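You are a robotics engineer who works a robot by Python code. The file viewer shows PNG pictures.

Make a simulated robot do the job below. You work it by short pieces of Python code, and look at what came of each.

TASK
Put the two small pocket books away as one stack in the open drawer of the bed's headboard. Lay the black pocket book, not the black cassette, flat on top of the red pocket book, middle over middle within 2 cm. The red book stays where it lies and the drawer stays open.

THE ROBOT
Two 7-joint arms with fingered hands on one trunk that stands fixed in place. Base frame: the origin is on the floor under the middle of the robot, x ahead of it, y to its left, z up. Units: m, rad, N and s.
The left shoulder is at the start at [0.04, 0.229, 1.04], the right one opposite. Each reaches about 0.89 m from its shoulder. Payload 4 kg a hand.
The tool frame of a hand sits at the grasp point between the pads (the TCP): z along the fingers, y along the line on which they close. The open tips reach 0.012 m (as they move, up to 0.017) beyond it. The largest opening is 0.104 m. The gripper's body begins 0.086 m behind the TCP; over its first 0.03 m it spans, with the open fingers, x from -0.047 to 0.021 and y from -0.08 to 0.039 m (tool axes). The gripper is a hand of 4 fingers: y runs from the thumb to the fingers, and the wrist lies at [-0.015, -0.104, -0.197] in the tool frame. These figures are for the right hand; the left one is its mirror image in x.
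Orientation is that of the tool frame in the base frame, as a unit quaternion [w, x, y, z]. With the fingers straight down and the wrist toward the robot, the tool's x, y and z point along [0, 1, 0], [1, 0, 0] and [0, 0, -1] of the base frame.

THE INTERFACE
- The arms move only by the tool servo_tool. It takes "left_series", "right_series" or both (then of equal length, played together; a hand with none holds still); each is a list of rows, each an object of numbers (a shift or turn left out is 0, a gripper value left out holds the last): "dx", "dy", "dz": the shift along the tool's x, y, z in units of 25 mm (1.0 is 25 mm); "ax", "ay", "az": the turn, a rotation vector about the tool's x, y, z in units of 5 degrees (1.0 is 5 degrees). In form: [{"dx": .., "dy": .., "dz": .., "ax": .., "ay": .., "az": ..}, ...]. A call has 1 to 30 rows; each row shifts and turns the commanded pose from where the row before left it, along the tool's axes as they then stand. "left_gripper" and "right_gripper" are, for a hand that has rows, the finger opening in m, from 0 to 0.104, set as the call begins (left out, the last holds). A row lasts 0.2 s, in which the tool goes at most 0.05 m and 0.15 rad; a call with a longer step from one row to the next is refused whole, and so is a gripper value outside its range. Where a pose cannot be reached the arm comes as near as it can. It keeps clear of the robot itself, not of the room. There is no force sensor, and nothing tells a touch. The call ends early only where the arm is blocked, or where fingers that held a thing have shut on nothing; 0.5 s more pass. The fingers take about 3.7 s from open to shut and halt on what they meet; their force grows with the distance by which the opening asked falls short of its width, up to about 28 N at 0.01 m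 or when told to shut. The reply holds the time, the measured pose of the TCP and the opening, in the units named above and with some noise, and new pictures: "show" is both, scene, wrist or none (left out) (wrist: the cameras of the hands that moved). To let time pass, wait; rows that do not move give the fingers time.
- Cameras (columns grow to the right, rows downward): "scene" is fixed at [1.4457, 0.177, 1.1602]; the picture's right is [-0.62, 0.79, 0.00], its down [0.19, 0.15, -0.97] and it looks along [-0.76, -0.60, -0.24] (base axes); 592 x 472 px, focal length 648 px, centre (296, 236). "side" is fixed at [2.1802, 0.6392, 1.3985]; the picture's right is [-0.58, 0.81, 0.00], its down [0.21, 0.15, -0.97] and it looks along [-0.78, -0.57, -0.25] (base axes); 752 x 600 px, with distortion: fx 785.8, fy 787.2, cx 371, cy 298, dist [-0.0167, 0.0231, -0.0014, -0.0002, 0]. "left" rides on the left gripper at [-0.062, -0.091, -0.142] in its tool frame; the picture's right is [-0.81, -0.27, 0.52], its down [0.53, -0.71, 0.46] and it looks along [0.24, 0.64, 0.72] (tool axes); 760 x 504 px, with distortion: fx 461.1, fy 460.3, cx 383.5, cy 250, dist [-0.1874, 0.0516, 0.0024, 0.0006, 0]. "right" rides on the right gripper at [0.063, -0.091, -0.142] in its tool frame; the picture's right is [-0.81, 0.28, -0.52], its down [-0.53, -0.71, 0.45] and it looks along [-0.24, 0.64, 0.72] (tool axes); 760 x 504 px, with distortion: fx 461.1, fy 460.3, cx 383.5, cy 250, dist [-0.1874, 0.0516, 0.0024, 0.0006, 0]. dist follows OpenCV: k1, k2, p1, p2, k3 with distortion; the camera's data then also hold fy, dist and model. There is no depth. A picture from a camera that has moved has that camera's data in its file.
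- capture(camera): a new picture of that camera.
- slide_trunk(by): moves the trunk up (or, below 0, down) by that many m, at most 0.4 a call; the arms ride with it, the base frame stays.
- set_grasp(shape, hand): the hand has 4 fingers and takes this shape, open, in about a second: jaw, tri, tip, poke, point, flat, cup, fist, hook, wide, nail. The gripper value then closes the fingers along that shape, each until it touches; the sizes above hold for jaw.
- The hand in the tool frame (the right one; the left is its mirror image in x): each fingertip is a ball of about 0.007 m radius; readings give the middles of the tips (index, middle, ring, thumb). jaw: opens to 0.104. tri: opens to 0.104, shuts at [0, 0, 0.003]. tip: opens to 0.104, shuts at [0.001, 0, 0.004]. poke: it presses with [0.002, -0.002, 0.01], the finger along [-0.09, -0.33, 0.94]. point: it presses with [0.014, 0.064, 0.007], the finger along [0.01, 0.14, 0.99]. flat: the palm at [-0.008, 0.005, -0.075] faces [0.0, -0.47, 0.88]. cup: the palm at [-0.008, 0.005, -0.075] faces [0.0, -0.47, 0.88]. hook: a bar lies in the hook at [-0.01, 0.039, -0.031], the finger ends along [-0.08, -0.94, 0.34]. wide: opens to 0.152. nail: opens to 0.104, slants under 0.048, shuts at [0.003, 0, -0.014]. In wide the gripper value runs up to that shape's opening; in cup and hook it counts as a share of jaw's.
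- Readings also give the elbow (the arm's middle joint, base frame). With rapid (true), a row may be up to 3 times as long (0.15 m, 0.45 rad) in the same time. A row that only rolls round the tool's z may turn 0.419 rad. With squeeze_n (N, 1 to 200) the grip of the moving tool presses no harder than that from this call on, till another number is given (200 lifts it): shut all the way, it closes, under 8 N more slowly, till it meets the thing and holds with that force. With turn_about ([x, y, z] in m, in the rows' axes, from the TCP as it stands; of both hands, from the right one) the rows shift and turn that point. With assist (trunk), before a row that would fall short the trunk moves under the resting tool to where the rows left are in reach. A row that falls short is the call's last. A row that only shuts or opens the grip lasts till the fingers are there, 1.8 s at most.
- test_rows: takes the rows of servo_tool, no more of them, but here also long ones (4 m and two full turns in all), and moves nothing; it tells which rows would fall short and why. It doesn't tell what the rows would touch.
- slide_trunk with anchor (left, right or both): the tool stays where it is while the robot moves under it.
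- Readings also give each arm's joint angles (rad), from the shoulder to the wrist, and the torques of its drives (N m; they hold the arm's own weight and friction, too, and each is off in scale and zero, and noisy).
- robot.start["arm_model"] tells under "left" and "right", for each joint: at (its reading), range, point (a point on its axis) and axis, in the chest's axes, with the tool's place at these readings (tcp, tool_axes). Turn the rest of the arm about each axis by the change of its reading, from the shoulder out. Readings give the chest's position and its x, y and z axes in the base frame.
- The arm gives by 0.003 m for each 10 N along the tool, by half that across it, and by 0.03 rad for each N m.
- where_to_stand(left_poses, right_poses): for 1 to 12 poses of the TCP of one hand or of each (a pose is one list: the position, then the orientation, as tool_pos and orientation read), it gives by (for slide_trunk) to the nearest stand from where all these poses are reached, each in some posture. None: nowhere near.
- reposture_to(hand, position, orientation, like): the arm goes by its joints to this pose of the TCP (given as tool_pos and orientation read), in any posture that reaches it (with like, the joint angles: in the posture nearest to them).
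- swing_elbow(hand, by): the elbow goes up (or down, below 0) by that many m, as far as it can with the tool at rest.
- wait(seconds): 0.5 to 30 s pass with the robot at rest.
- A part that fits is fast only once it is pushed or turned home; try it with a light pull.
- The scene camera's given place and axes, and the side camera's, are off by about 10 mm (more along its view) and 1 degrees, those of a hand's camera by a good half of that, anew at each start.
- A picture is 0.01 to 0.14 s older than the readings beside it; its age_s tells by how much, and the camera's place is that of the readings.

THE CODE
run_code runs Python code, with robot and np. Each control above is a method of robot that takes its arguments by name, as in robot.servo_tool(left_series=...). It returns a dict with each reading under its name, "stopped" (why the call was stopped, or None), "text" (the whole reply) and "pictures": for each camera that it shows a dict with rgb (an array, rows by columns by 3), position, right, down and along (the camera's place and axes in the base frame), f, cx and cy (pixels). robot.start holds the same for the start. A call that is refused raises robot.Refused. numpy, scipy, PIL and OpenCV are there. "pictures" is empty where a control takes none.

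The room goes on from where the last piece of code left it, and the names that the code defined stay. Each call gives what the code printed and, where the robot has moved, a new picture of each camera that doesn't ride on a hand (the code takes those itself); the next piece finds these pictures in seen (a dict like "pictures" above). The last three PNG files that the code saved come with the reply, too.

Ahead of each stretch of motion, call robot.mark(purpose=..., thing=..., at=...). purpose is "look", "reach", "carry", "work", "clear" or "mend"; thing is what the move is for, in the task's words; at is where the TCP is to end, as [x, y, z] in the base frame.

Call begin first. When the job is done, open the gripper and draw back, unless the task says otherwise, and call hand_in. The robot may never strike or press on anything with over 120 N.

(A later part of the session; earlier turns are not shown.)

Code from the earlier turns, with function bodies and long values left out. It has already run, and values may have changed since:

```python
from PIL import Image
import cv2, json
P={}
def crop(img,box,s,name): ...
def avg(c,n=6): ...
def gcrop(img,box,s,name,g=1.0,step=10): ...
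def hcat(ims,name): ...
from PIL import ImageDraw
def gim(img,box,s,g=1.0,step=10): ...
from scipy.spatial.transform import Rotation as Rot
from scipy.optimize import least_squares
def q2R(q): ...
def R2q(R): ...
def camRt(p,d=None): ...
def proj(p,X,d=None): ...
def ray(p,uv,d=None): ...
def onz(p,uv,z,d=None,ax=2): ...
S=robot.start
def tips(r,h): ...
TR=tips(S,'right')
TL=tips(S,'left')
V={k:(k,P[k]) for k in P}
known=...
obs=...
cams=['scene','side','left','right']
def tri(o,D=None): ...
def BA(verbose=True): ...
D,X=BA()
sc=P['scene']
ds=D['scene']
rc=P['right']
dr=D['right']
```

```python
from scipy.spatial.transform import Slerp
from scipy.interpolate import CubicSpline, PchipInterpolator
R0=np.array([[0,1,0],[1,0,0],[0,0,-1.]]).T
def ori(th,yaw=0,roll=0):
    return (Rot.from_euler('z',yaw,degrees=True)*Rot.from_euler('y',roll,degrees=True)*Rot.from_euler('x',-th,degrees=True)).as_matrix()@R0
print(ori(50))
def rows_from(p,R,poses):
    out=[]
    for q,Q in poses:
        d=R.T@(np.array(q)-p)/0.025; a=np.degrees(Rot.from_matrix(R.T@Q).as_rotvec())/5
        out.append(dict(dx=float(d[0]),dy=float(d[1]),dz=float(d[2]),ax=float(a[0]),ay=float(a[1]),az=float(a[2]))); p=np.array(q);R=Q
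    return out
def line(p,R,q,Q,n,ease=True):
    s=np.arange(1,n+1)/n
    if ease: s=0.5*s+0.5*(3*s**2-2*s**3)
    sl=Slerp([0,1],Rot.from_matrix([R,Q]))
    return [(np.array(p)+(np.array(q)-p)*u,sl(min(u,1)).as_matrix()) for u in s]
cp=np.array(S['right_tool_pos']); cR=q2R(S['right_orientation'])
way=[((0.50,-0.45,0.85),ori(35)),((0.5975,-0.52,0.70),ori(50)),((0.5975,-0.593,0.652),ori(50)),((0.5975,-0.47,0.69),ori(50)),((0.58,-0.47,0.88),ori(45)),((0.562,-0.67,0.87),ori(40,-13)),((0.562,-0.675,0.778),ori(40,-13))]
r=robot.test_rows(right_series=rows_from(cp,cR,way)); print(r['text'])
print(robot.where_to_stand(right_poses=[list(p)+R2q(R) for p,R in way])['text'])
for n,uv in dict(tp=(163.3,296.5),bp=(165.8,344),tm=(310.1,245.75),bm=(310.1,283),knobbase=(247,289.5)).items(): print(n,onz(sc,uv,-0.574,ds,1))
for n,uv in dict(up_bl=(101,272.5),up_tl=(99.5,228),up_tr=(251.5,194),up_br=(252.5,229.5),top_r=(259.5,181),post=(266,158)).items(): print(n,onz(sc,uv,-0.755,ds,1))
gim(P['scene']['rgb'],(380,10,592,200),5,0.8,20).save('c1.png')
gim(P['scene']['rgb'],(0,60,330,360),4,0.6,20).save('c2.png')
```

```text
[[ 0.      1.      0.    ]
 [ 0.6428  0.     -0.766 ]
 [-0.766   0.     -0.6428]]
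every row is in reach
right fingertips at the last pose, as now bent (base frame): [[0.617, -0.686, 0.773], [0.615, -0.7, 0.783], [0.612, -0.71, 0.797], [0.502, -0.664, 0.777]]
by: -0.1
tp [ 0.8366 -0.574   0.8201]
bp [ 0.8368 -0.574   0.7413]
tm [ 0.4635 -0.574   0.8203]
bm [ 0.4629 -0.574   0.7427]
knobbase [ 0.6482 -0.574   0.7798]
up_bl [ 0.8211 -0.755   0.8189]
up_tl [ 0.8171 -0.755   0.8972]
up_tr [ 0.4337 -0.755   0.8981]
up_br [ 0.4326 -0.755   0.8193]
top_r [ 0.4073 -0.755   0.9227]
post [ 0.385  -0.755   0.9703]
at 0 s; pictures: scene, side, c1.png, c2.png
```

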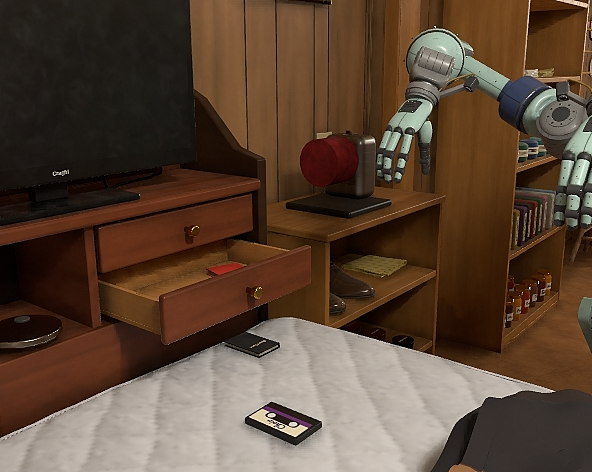

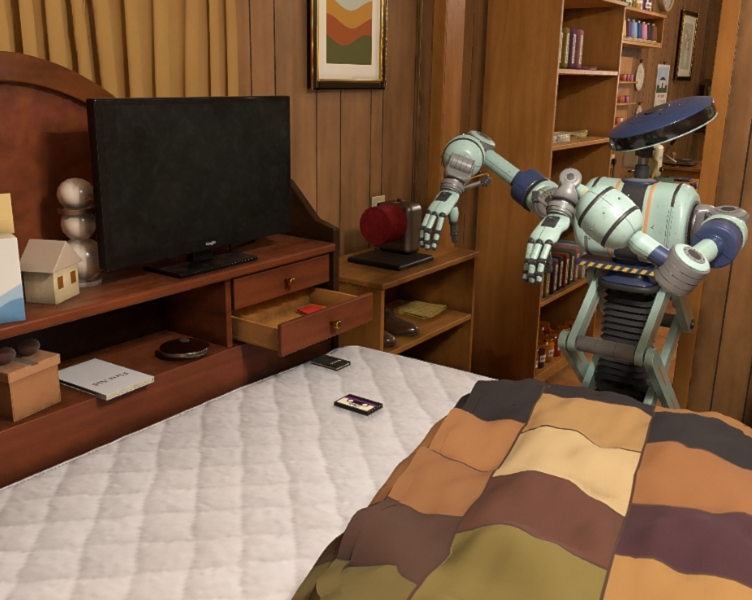

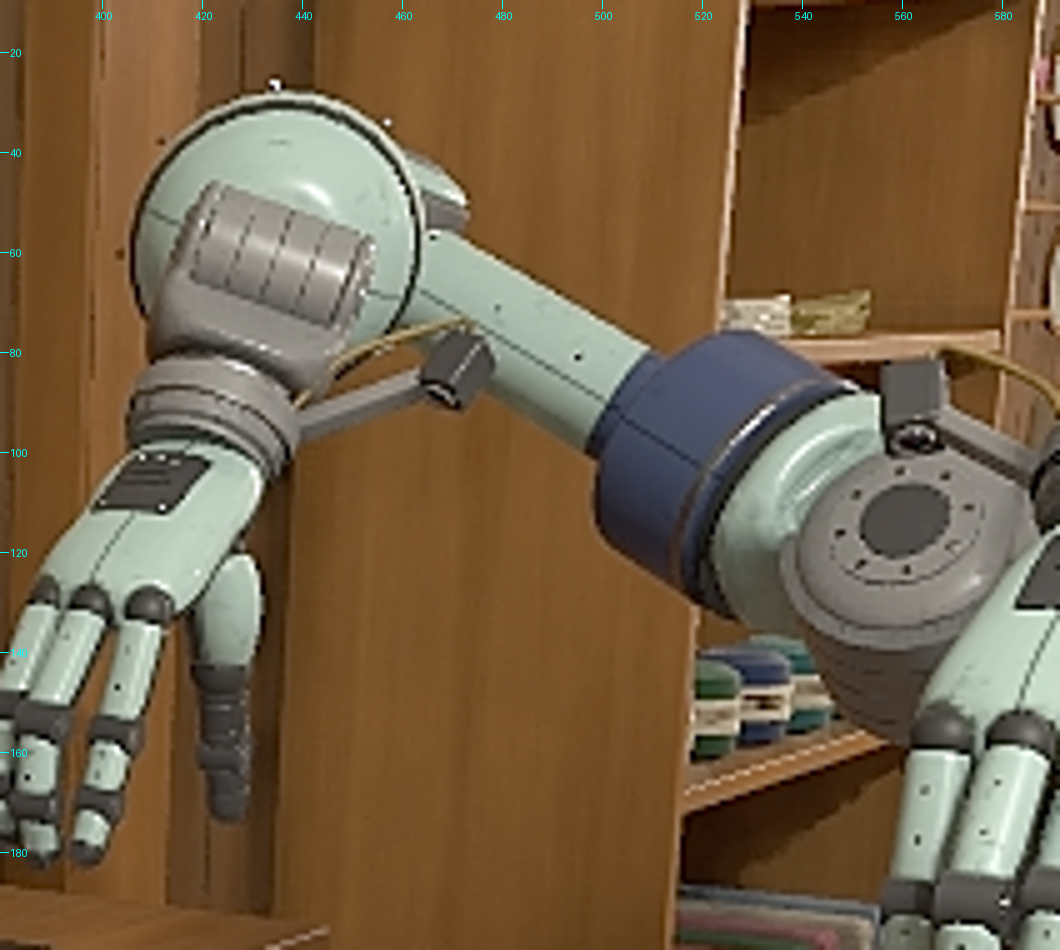

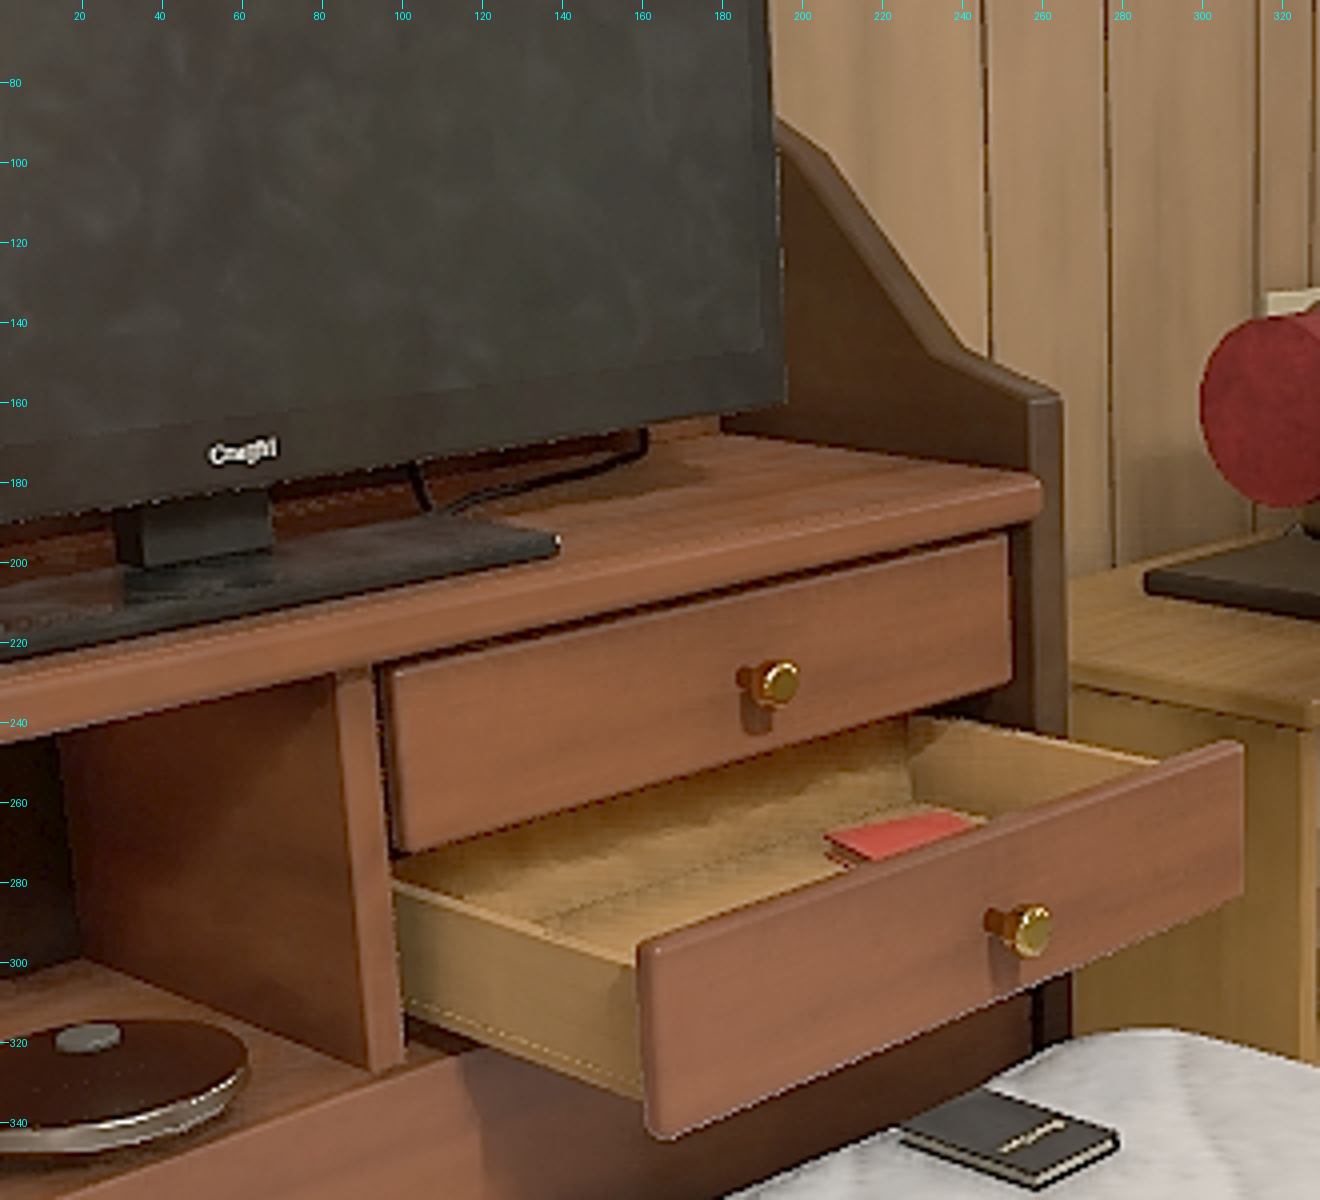

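```python
print('upper face',onz(rc,(380+898/4,280+738/4),0.826,dr),onz(rc,(380+900/4,280+470/4),0.826,dr))
for x in [.39,.36,.33]:
    c=onz(sc,(326,236),x,ds,0); f=onz(sc,(445,197),c[2],ds); b=onz(sc,(349,216),c[2],ds); b2=onz(sc,(391,203),c[2],ds)
    print(x,c,f,'machine base',b,b2,'top',onz(sc,(365,136),b[1]-.02,ds,1))
AM=S['arm_model']['right']
def fk(q,r=S):
    T=np.eye(4); pts=[]
    for i in range(7):
        a=np.array(AM['axis'][i]);a/=np.linalg.norm(a);p=np.array(AM['point'][i]); pts.append(T[:3,:3]@p+T[:3,3])
        Ri=Rot.from_rotvec(a*(q[i]-AM['at'][i])).as_matrix(); M=np.eye(4);M[:3,:3]=Ri;M[:3,3]=p-Ri@p; T=T@M
    C=np.array(r['chest axes']).T;c=np.array(r['chest position'])
    return c+C@(T[:3,:3]@AM['tcp']+T[:3,3]), C@T[:3,:3]@np.array(AM['tool_axes']).T, np.array(pts)@C.T+c
q=np.array(S['right_joint angles']); print(fk(q))
lo,hi=np.array(AM['range']).T
def ik(q0,p,R):
    def f(q):
        a,B,_=fk(q); return np.r_[(a-p)*100,Rot.from_matrix(B@R.T).as_rotvec()*30,(q-q0)*.3]
    return least_squares(f,np.clip(q0,lo+1e-3,hi-1e-3),bounds=(lo,hi)).x
p_,R_=cp,cR
for w,W in way:
    for a,A in line(p_,R_,w,W,8): q=ik(q,a,A)
    p_,R_=np.array(w),W; print(w,q,'elbow',fk(q)[2][3],'wrist',fk(q)[2][5])
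```

```text
upper face [ 0.4686 -0.7327  0.826 ] [ 0.543  -0.7327  0.826 ]
0.39 [ 0.39   -0.5885  0.8228] [-0.1477 -0.5818  0.8228] machine base [ 0.2049 -0.6556  0.8228] [ 0.0121 -0.6552  0.8228] top [ 0.1126 -0.6756  1.0011]
0.36 [ 0.36   -0.61    0.8133] [-0.1929 -0.6032  0.8133] machine base [ 0.1696 -0.6791  0.8133] [-0.0286 -0.6787  0.8133] top [ 0.0756 -0.6991  0.9966]
0.33 [ 0.33   -0.6316  0.8037] [-0.2382 -0.6245  0.8037] machine base [ 0.1344 -0.7026  0.8037] [-0.0694 -0.7021  0.8037] top [ 0.0387 -0.7226  0.9922]
(array([ 0.3665, -0.4047,  0.9762]), array([[ 0.0022,  0.9999,  0.013 ],
       [ 1.    , -0.0023,  0.0055],
       [ 0.0055,  0.013 , -0.9998]]), array([[ 0.0386, -0.1574,  1.0405],
       [ 0.0386, -0.2284,  1.0405],
       [ 0.0074, -0.3179,  1.0817],
       [-0.0364, -0.5332,  1.1856],
       [ 0.067 , -0.5134,  1.1908],
       [ 0.2595, -0.4206,  1.1719],
       [ 0.2933, -0.4204,  1.1285]]))
(0.5, -0.45, 0.85) [-0.5857  2.2401  0.2124  2.1168  0.8181 -1.0217  1.1437] elbow [ 0.1843 -0.4946  1.2063] wrist [ 0.3956 -0.3493  1.0202]
(0.5975, -0.52, 0.7) [-1.1519  2.5656  0.1371  1.6078  0.5688 -0.8437  1.4903] elbow [ 0.3168 -0.4125  1.1313] wrist [ 0.4801 -0.3866  0.861 ]
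(0.5975, -0.593, 0.652) [-1.1519  2.4977 -0.0002  1.536   0.3984 -0.6735  1.6303] elbow [ 0.3026 -0.4352  1.1247] wrist [ 0.4606 -0.4602  0.8511]
(0.5975, -0.47, 0.69) [-1.1519  2.5656  0.229   1.6902  0.5941 -0.9387  1.4589] elbow [ 0.318  -0.4102  1.1324] wrist [ 0.4736 -0.346   0.864 ]
(0.58, -0.47, 0.88) [-0.7217  2.51    0.2199  1.8292  0.9259 -0.9282  1.0934] elbow [ 0.2471 -0.4264  1.2325] wrist [ 0.4756 -0.3412  1.0301]
(0.562, -0.67, 0.87) [-0.7431  2.2853  0.0684  1.4109  1.1212 -0.6805  0.7767] elbow [ 0.2147 -0.4872  1.1873] wrist [ 0.4861 -0.5343  1.0307]
(0.562, -0.675, 0.778) [-1.0002  2.2632  0.1494  1.3454  0.9131 -0.6288  1.017 ] elbow [ 0.2428 -0.4906  1.1358] wrist [ 0.4862 -0.5393  0.9387]
at 0 s; pictures: none, as the robot has not moved
```

```python
def show(r):
    print('stopped',r['stopped'],'t',r['time'])
    p=np.array(r['right_tool_pos']);R=q2R(r['right_orientation'])
    print('pos',p,'err',p-cp,'rot err deg',np.degrees(Rot.from_matrix(R@cR.T).as_rotvec()),'grip',r['right_grip_width'])
    print('tips tool',r['right_fingertips']); print('tips base',tips(r,'right').round(4).tolist())
    print('q',r['right_joint angles'],'tau',r['right_joint torques'],'elbow',r['right_elbow'],'chest',r['chest position'])
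def go(poses,**kw):
    global cp,cR,last
    r=robot.servo_tool(right_series=rows_from(cp,cR,poses),**kw)
    cp,cR=np.array(poses[-1][0],float),poses[-1][1]; last=r; show(r); return r
robot.mark(purpose='reach',thing='black pocket book',at=[0.5975,-0.593,0.651])
r=robot.set_grasp(shape='tip',hand='right'); show(r)
r=go(line(cp,cR,(0.485,-0.455,0.86),ori(32),9),right_gripper=0.088)
def snap(tag,cs=('right','scene','side')):
    for c in cs:
        V[c+tag]=(c,avg(c,4))
    RD[tag]=last
RD={}
snap('1'); gim(V['right1'][1]['rgb'],(0,0,760,504),2,0.75,50).save('c1.png')
```

```text
stopped None t 0.9
pos [ 0.381  -0.4043  0.9698] err [-0.0003  0.0009 -0.0002] rot err deg [-0.0001  0.0003 -0.1621] grip 0.1034
tips tool [[0.0001, 0.058, 0.0035], [-0.0095, -0.004, -0.0431], [-0.0246, -0.007, -0.0503], [0.0004, -0.059, 0.0016]]
tips base [[0.439, -0.4045, 0.9662], [0.377, -0.414, 1.0129], [0.3739, -0.4291, 1.02], [0.322, -0.4036, 0.9683]]
q [0.644, 2.093, -0.44, 2.318, 1.709, -0.904, 0.59] tau [3.74, 9.94, 7.87, -4.5, -0.34, 0.41, 0.16] elbow [-0.0372, -0.5349, 1.1836] chest [0.0125, 0.0004, 1.0401]
stopped None t 4.0
pos [ 0.4828 -0.4558  0.8612] err [-0.0022 -0.0008  0.0012] rot err deg [ 0.2317 -0.1226 -0.1335] grip 0.087
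tips tool [[-0.0001, 0.0511, 0.004], [-0.0088, -0.0041, -0.047], [-0.0246, -0.0075, -0.0547], [0.0004, -0.0519, 0.0031]]
tips base [[0.5339, -0.4581, 0.858], [0.4786, -0.4385, 0.9058], [0.4752, -0.4479, 0.9206], [0.4309, -0.457, 0.8582]]
q [-0.398, 2.098, 0.141, 2.211, 0.843, -1.061, 1.045] tau [10.12, 10.42, 8.12, -2.43, -0.82, -0.32, 0.25] elbow [0.1344, -0.5252, 1.1903] chest [0.0131, -0.0008, 1.0397]
at 4 s; pictures: scene, side, c1.png
```

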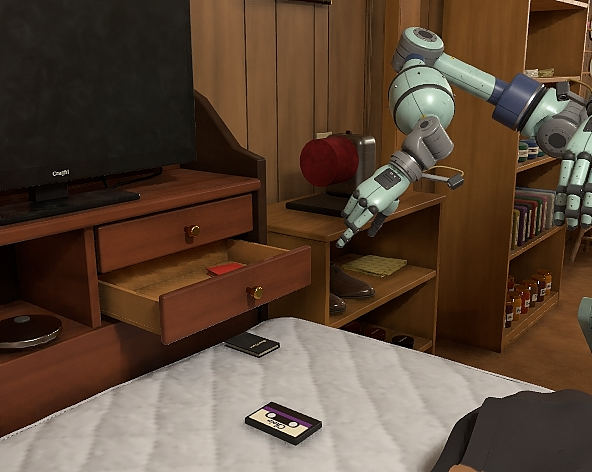

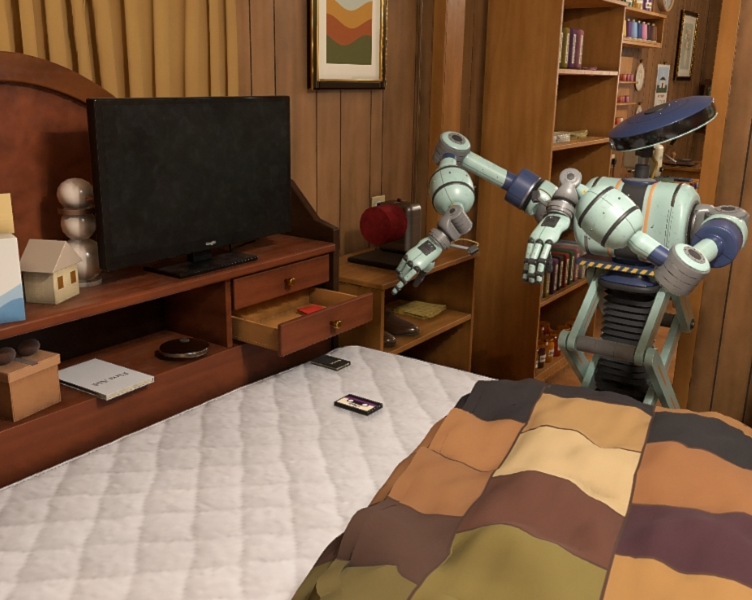

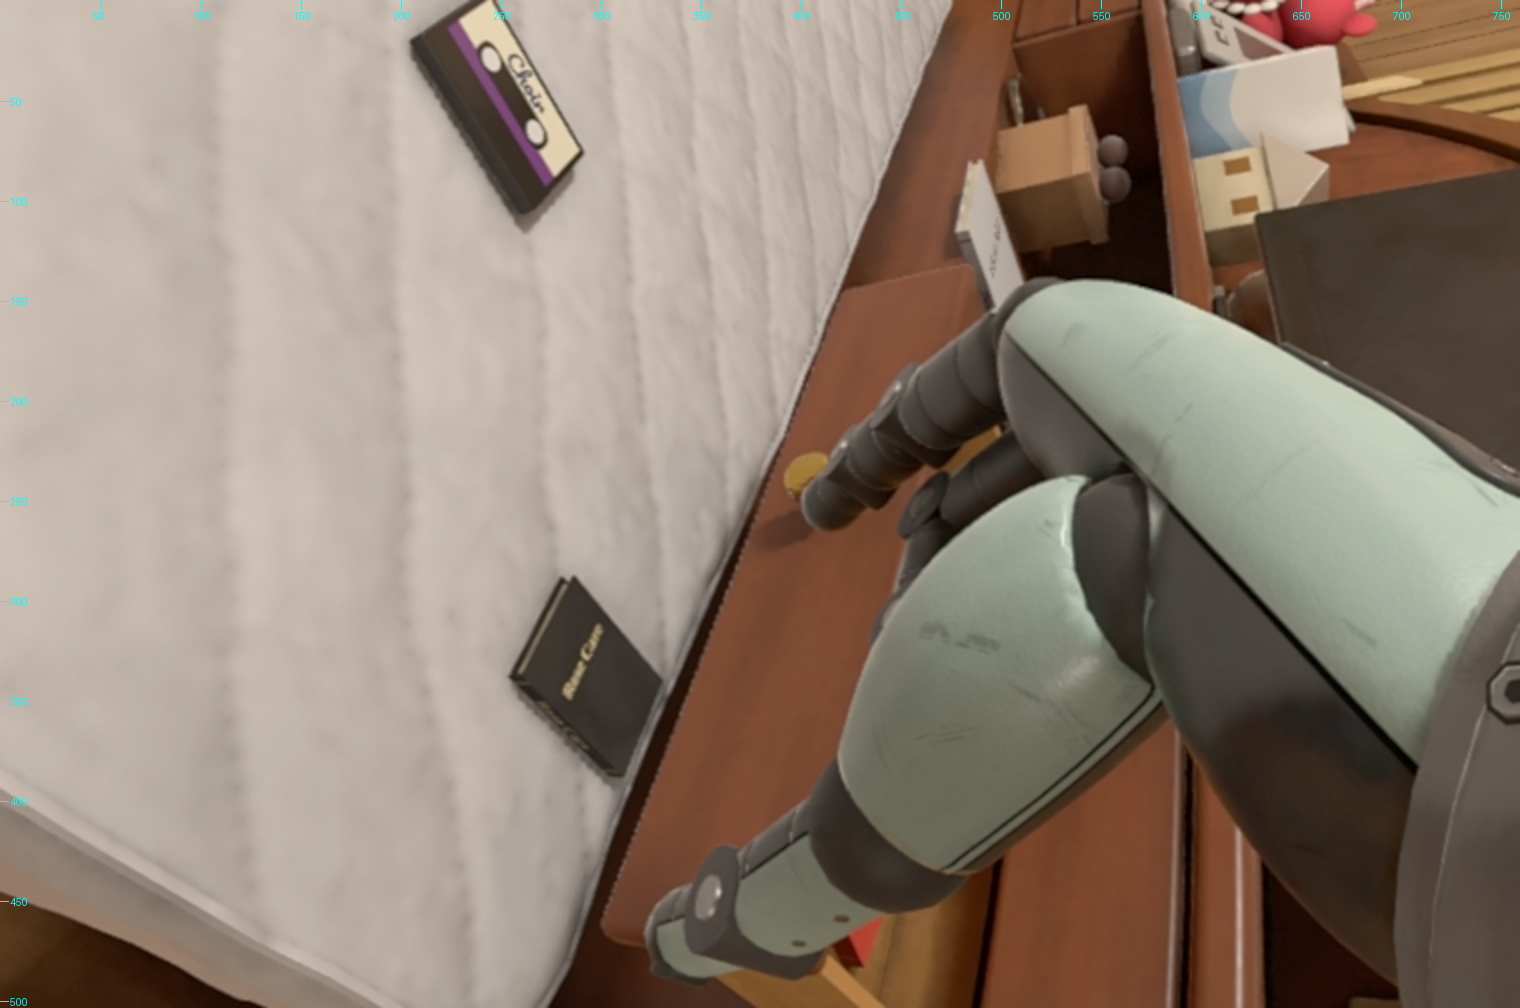

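```python
im=V['right1'][1]['rgb']
gim(im,(245,275,345,400),8,0.6).save('c1.png')
hcat([gim(im,(285,440,345,490),8,0.6),gim(im,(405,120,495,165),8,0.6)],'c2.png')
hcat([gim(V['scene1'][1]['rgb'],(325,150,425,260),8,0.7),gim(im,(220,0,300,90),8,0.8)],'c3.png')
```

```text
at 4 s; pictures: c1.png, c2.png, c3.png
```

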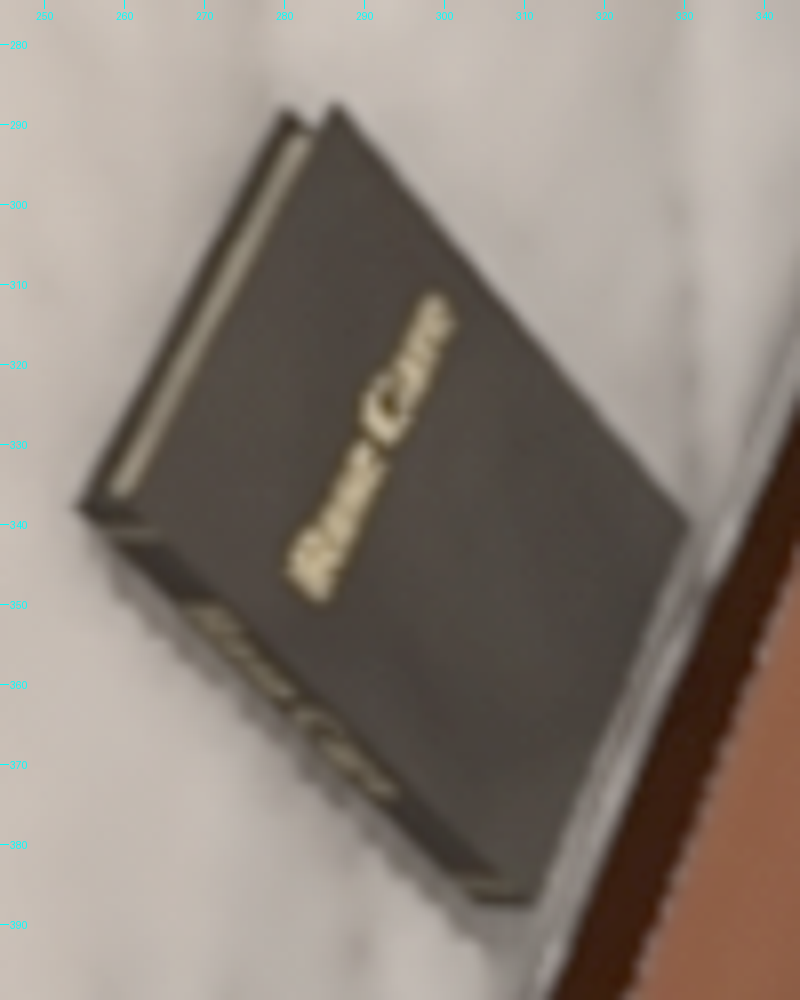

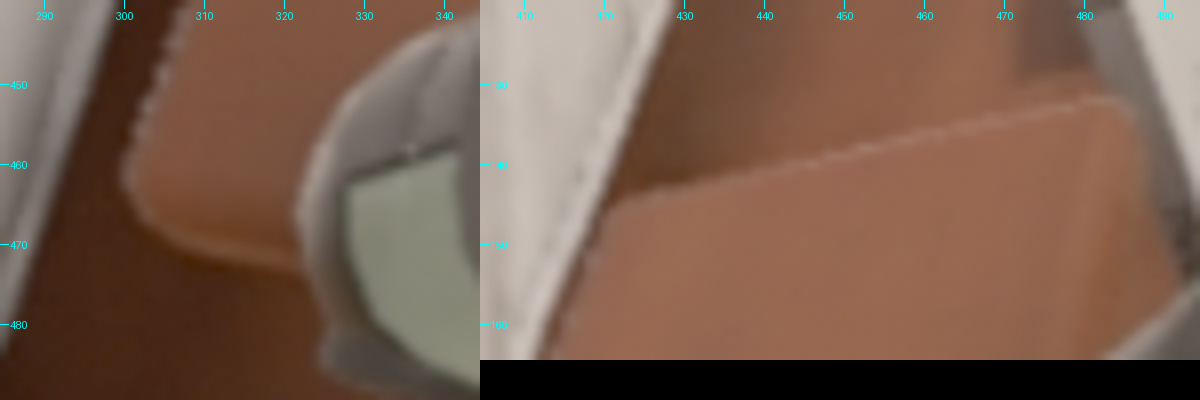

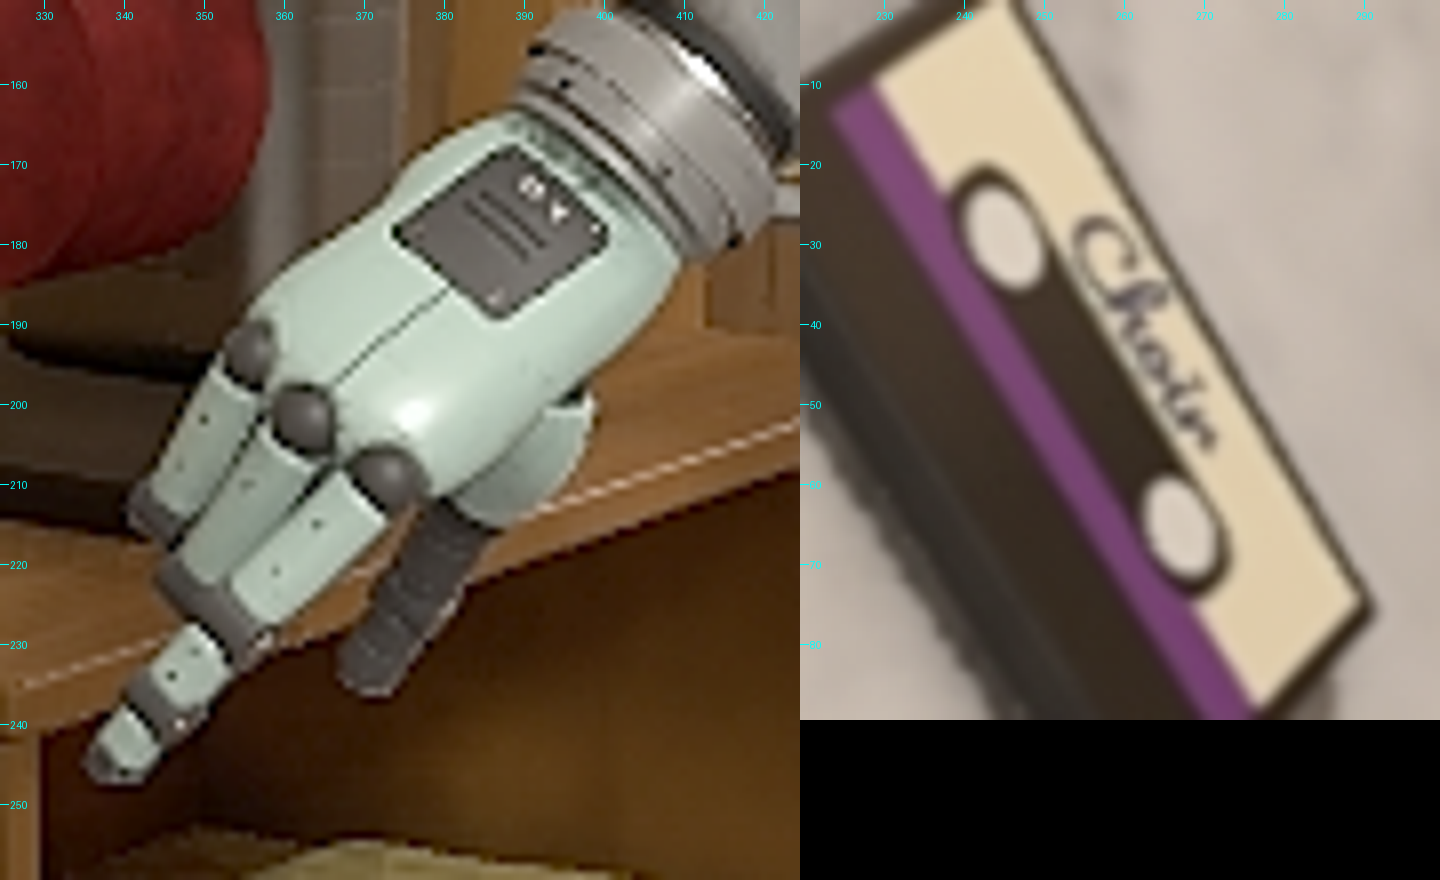

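```python
def avg(c,n=6):
    ps=[robot.capture(camera=c)['pictures'][c] for i in range(n)]
    p=dict(ps[-1]); p['rgb']=np.mean([q['rgb'].astype(float) for q in ps],0).round().astype(np.uint8)
    for k in ('position','right','down','along'): p[k]=np.mean([q[k] for q in ps],0)
    p['sd']=np.std([q['position'] for q in ps],0)
    return p
V['right1']=('right',avg('right',8)); print(V['right1'][1]['sd'], robot.capture(camera='right').keys())
def px(box,s,X_,Y_): return (box[0]+X_/s-.5,box[1]+Y_/s-.5)
b=(245,275)
obs['bk_pp']['right1']=px(b,8,335,100); obs['bk_mp']['right1']=px(b,8,118,510)
obs['bk_pm']={'right1':px(b,8,693,523),'scene':(224.5,341.1)}
obs['bk_mm']={'right1':px(b,8,532,905),'scene':(245.1,331)}
obs['bk_ppb']={'right1':px(b,8,286,105),'scene':(258.5,357.25),'right':(409.5,322)}
obs['bk_mpb']={'right1':px(b,8,72,510),'scene':(279.2,346.5),'right':(398.3,359.5)}
obs['fr_bm']['right1']=px((285,440),8,128,200); obs['fr_bp']['right1']=px((405,120),8,610-480,205); obs['fr_tp']['right1']=px((405,120),8,1108-480,100)
obs['hubA']['right1']=px((220,0),8,203,236); obs['hubB']['right1']=px((220,0),8,378,528); obs['labD']['right1']=px((220,0),8,560,601)
T1=tips(last,'right'); known+=[('scene1',T1[0],px((325,150),8,117,755)),('scene1',T1[3],px((325,150),8,370,667))]
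D,X=BA()
```

```text
[0. 0. 0.] dict_keys(['stopped', 'text', 'taken', 'pictures'])
cost 24.900758020979524 100
scene [-0.0105  0.0001 -0.001  -0.0067 -0.0014 -0.0042]
side [-0.002  -0.0035  0.0094 -0.0206  0.0081 -0.0209]
left [ 0.0043  0.0027 -0.0056 -0.003   0.009   0.0049]
right [-0.0019 -0.0026 -0.004  -0.0061 -0.0033  0.0015]
hubA [ 0.7805 -0.3652  0.6505] [0.0019 0.0014 0.0012] {'left': [0.1, 0.1], 'right': [0.0, 0.1], 'scene': [-0.1, -0.2], 'side': [-0.1, 0.1], 'right1': [-0.2, -0.3]}
hubB [ 0.7805 -0.4072  0.6498] [0.0018 0.0014 0.0012] {'left': [0.2, -0.2], 'right': [-0.2, 0.2], 'scene': [0.0, 0.1], 'side': [-0.3, -0.2], 'right1': [-0.2, -0.3]}
labC [ 0.8061 -0.3405  0.6502] [0.002  0.0015 0.0014] {'left': [-0.1, 0.1], 'right': [0.1, 0.1], 'scene': [-0.0, 0.1], 'side': [0.0, -0.2]}
labD [ 0.8054 -0.4315  0.6496] [0.0019 0.0015 0.0013] {'left': [0.1, 0.2], 'right': [-0.3, -0.2], 'scene': [-0.2, -0.1], 'side': [-0.4, -0.4], 'right1': [-0.7, -0.2]}
bk_pp [ 0.6248 -0.5706  0.6478] [0.0015 0.0015 0.0013] {'scene': [-0.2, -0.1], 'right': [-0.6, 0.1], 'side': [0.2, 0.2], 'right1': [0.4, 0.1]}
bk_mp [ 0.565  -0.5705  0.6483] [0.0015 0.0015 0.0014] {'scene': [0.0, 0.2], 'right': [-0.9, 1.4], 'side': [0.4, 0.2], 'right1': [1.8, -0.5]}
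red_pm [ 0.5777 -0.7525  0.765 ] [0.0016 0.0019 0.0015] {'scene': [0.2, -0.3], 'right': [-0.5, 0.0], 'side': [-0.5, 0.0]}
red_mm [ 0.5106 -0.7367  0.7646] [0.0016 0.0019 0.0015] {'scene': [-0.1, 0.2], 'right': [0.7, -0.1], 'side': [0.5, 0.3]}
fr_tp [ 0.8373 -0.5758  0.8171] [0.0017 0.0014 0.0013] {'scene': [-0.0, 0.3], 'side': [0.4, 0.5], 'right1': [1.6, 0.3]}
fr_bp [ 0.8379 -0.5743  0.739 ] [0.0018 0.0016 0.0013] {'scene': [0.2, 0.1], 'side': [-0.2, 0.0], 'right1': [0.2, 0.0]}
fr_tm [ 0.4714 -0.5683  0.8215] [0.0572 0.0421 0.0197] {'scene': [-0.0, 0.1], 'side': [0.0, -0.2]}
fr_bm [ 0.4624 -0.5735  0.7416] [0.0014 0.0015 0.0013] {'scene': [0.3, -0.1], 'side': [-0.3, 0.3], 'right1': [0.1, 0.0]}
bk_pm [ 0.6238 -0.6592  0.6476] [0.0016 0.0019 0.0016] {'right1': [-0.4, -0.1], 'scene': [-0.2, -0.2]}
bk_mm [ 0.5646 -0.6588  0.6482] [0.0016 0.0019 0.0016] {'right1': [0.4, 0.1], 'scene': [0.2, 0.2]}
bk_ppb [ 0.6246 -0.5706  0.6395] [0.0015 0.0015 0.0015] {'right1': [0.1, 0.2], 'scene': [-0.0, -0.0], 'right': [-0.3, -0.1]}
bk_mpb [ 0.5646 -0.5703  0.6399] [0.0015 0.0015 0.0015] {'right1': [0.6, -0.2], 'scene': [0.1, 0.1], 'right': [-0.5, 0.5]}
[[-0.3, 0.8], [0.9, -0.5], [1.0, -0.6], [-0.1, 0.2], [-0.3, 0.6], [0.3, -0.6], [0.6, -0.4], [0.1, -0.1], [-0.4, 0.8], [-0.1, -1.0], [0.2, -0.2], [-0.1, 0.0], [0.2, -0.6], [0.3, -0.3], [-0.7, 0.5], [-2.1, -0.3], [-1.3, -1.9], [-0.7, 0.3], [-0.5, -0.1], [-0.7, -0.2]]
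at 4 s; pictures: none, as the robot has not moved
```

```python
robot.mark(purpose='reach',thing='black pocket book',at=[0.595,-0.593,0.649])
ps=line(cp,cR,(0.596,-0.535,0.685),ori(50),10)
print(robot.test_rows(right_series=rows_from(cp,cR,ps))['text'])
r=go(ps)
snap('2'); gim(V['right2'][1]['rgb'],(0,0,760,504),2,0.75,50).save('c1.png')
gim(V['scene2'][1]['rgb'],(210,220,430,380),6,0.7).save('c2.png')
```

```text
right hand would fall short: row 9, 10 (row 9: joint 1, 2 at its end (1 is at the shoulder); short by 0.014 m and 0.017 rad; another posture of the arm reaches the last pose; with assist the robot looks for a place from which the rows are in reach)
right fingertips at the last pose, as now bent (base frame): [[0.646, -0.538, 0.684], [0.591, -0.505, 0.724], [0.588, -0.509, 0.741], [0.543, -0.538, 0.684]]
stopped None t 6.9
pos [ 0.5815 -0.5264  0.7088] err [-0.0145  0.0086  0.0238] rot err deg [ 2.2725 -0.1812 -0.005 ] grip 0.087
tips tool [[-0.0001, 0.0511, 0.004], [-0.0088, -0.0041, -0.047], [-0.0246, -0.0075, -0.0547], [0.0004, -0.0519, 0.0031]]
tips base [[0.6326, -0.5294, 0.7063], [0.5773, -0.4975, 0.7469], [0.5738, -0.5025, 0.7638], [0.5296, -0.5284, 0.7063]]
q [-1.131, 2.545, 0.115, 1.667, 0.527, -0.881, 1.555] tau [16.62, 4.32, 4.22, -3.77, -0.31, -0.86, 0.11] elbow [0.3105, -0.4199, 1.1345] chest [0.0136, -0.0006, 1.0392]
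at 7 s; pictures: scene, side, c1.png, c2.png
```

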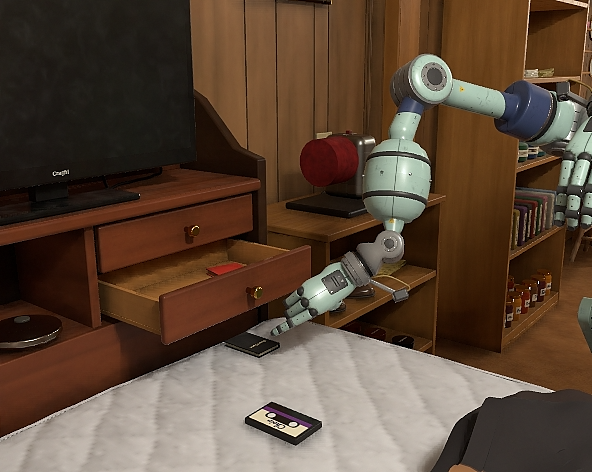

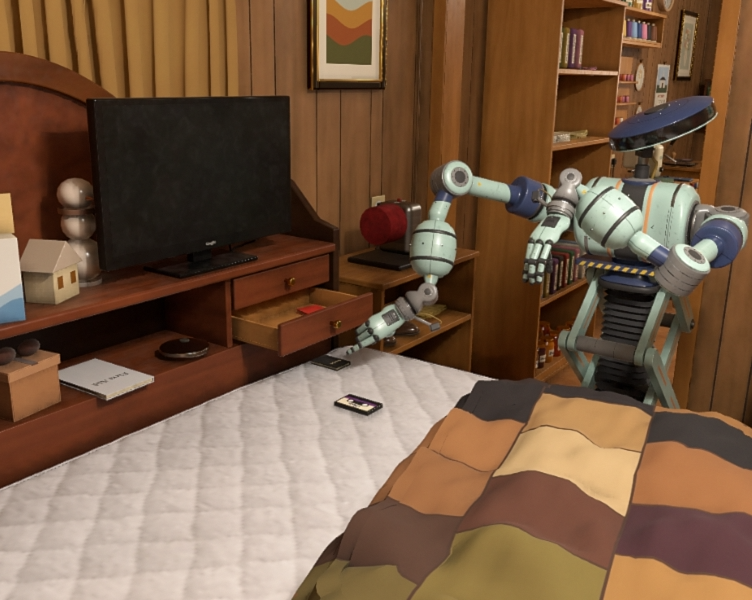

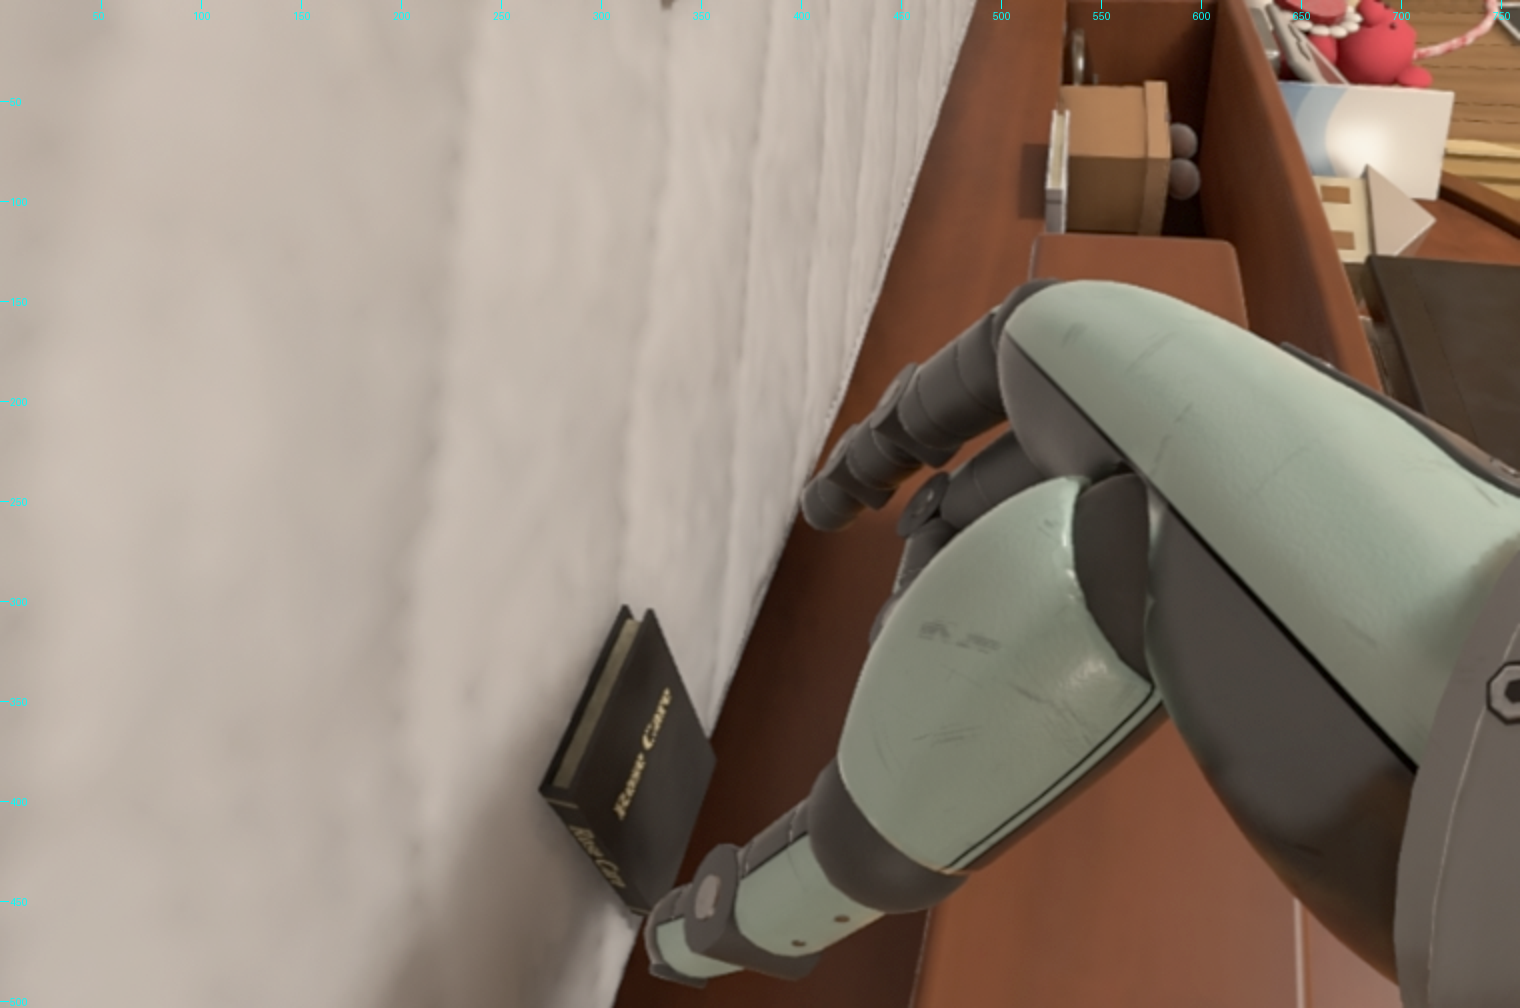

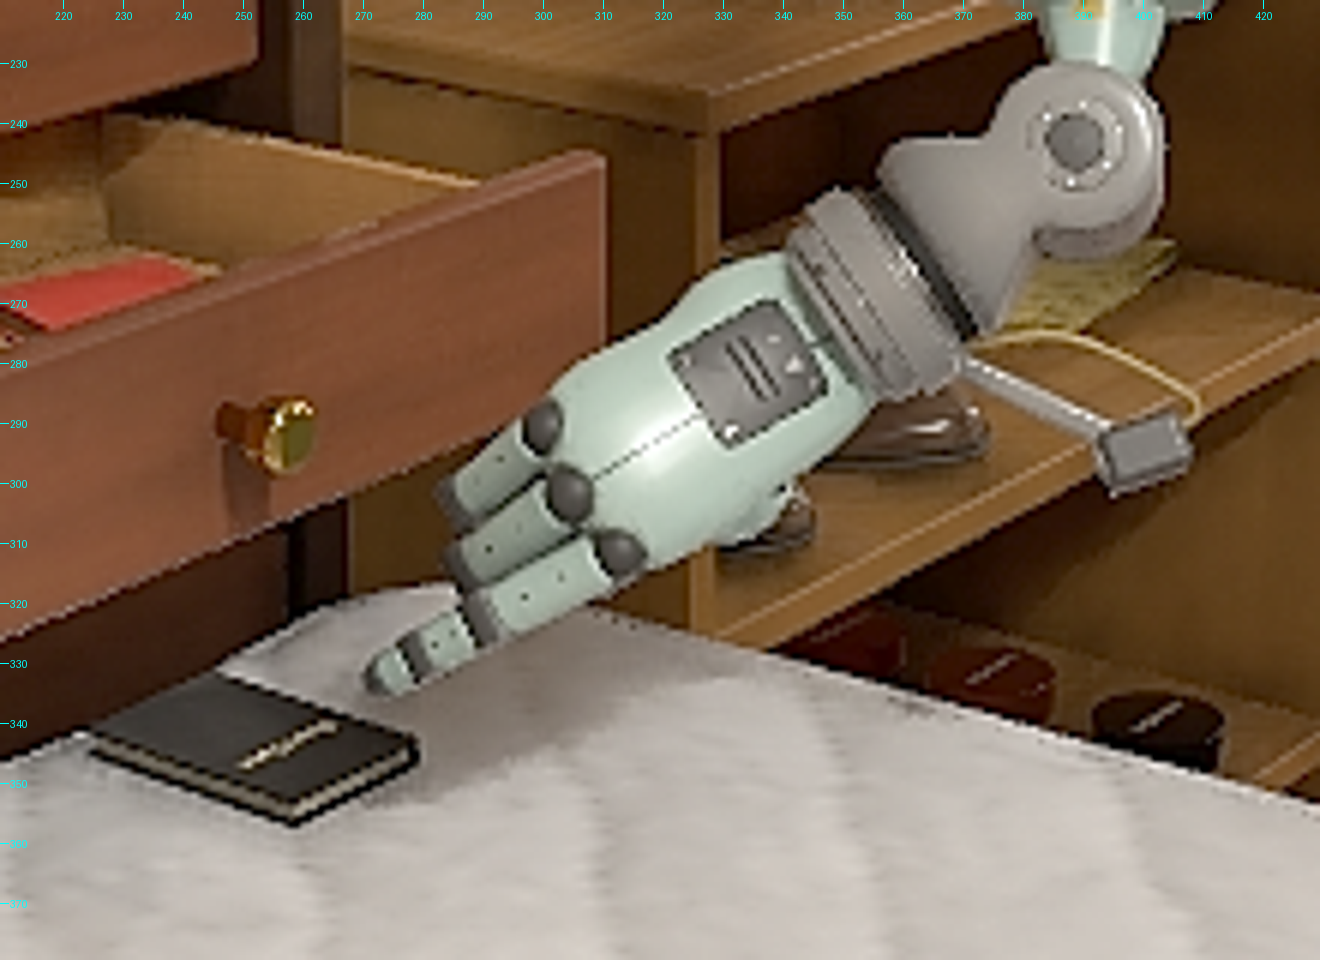

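```python
print(last['text'])
for r_ in (S,RD['1'],RD['2']):
    a,B,pts=fk(np.array(r_['right_joint angles']),r_); R=q2R(r_['right_orientation'])
    print(B.T@(np.array(r_['right_tool_pos'])-a), np.array(r_['right_tool_pos'])-a, np.degrees(Rot.from_matrix(B.T@R).as_rotvec()), pts[3]-r_['right_elbow'])
im=V['right2'][1]['rgb']
gim(im,(258,290,368,470),6,0.5).save('c1.png')
```

```text
time: 6.9
left_tool_pos: [0.5188, -0.0698, 0.9649]
left_orientation: [0.0, 0.707, 0.708, 0.0]
left_grip_width: 0.1034
left_shape: jaw
left_fingertips: [[-0.0061, 0.0578, 0.0029], [0.0111, 0.0583, 0.0034], [0.0285, 0.0596, -0.0006], [0.0002, -0.0585, 0.0023]]
left_joint angles: [1.41, 0.035, -1.014, 1.737, 0.728, -2.042, 1.241]
left_joint torques: [19.36, 0.29, 7.56, -0.01, -0.46, -0.07, 0.03]
left_elbow: [0.3841, 0.2141, 0.9986]
right_tool_pos: [0.5815, -0.5264, 0.7088]
right_orientation: [0.287, 0.647, 0.646, -0.285]
right_grip_width: 0.087
right_shape: tip
right_fingertips: [[-0.0001, 0.0511, 0.004], [-0.0088, -0.0041, -0.047], [-0.0246, -0.0075, -0.0547], [0.0004, -0.0519, 0.0031]]
right_joint angles: [-1.131, 2.545, 0.115, 1.667, 0.527, -0.881, 1.555]
right_joint torques: [16.62, 4.32, 4.22, -3.77, -0.31, -0.86, 0.11]
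right_elbow: [0.3105, -0.4199, 1.1345]
right hand out of reach, approached as far as the arm can: row 9 (row 9: joint 1, 2 at its end (1 is at the shoulder); short by 0.013 m and 0.017 rad)
right joints allow a turn about the tool's z of: [0.0, -0.524]
trunk travel left (down, up): [-0.245, 0.262]
chest position: [0.0136, -0.0006, 1.0392]
chest axes: [[0.9999, -0.0001, -0.0138], [0.0001, 1.0, -0.0002], [0.0138, 0.0002, 0.9999]]
[-0.0005  0.0147  0.0064] [ 0.0148 -0.0005 -0.0062] [ 0.8234 -0.0724  0.034 ] [0.0008 0.0017 0.002 ]
[0.0037 0.012  0.0059] [ 0.0121  0.     -0.0068] [ 0.6204  0.0316 -0.4656] [ 0.0011 -0.      0.0013]
[0.005  0.0103 0.0052] [ 0.0104 -0.0005 -0.007 ] [ 0.4369 -0.0293 -0.5524] [ 0.0017 -0.0002 -0.0002]
at 7 s; pictures: c1.png
```

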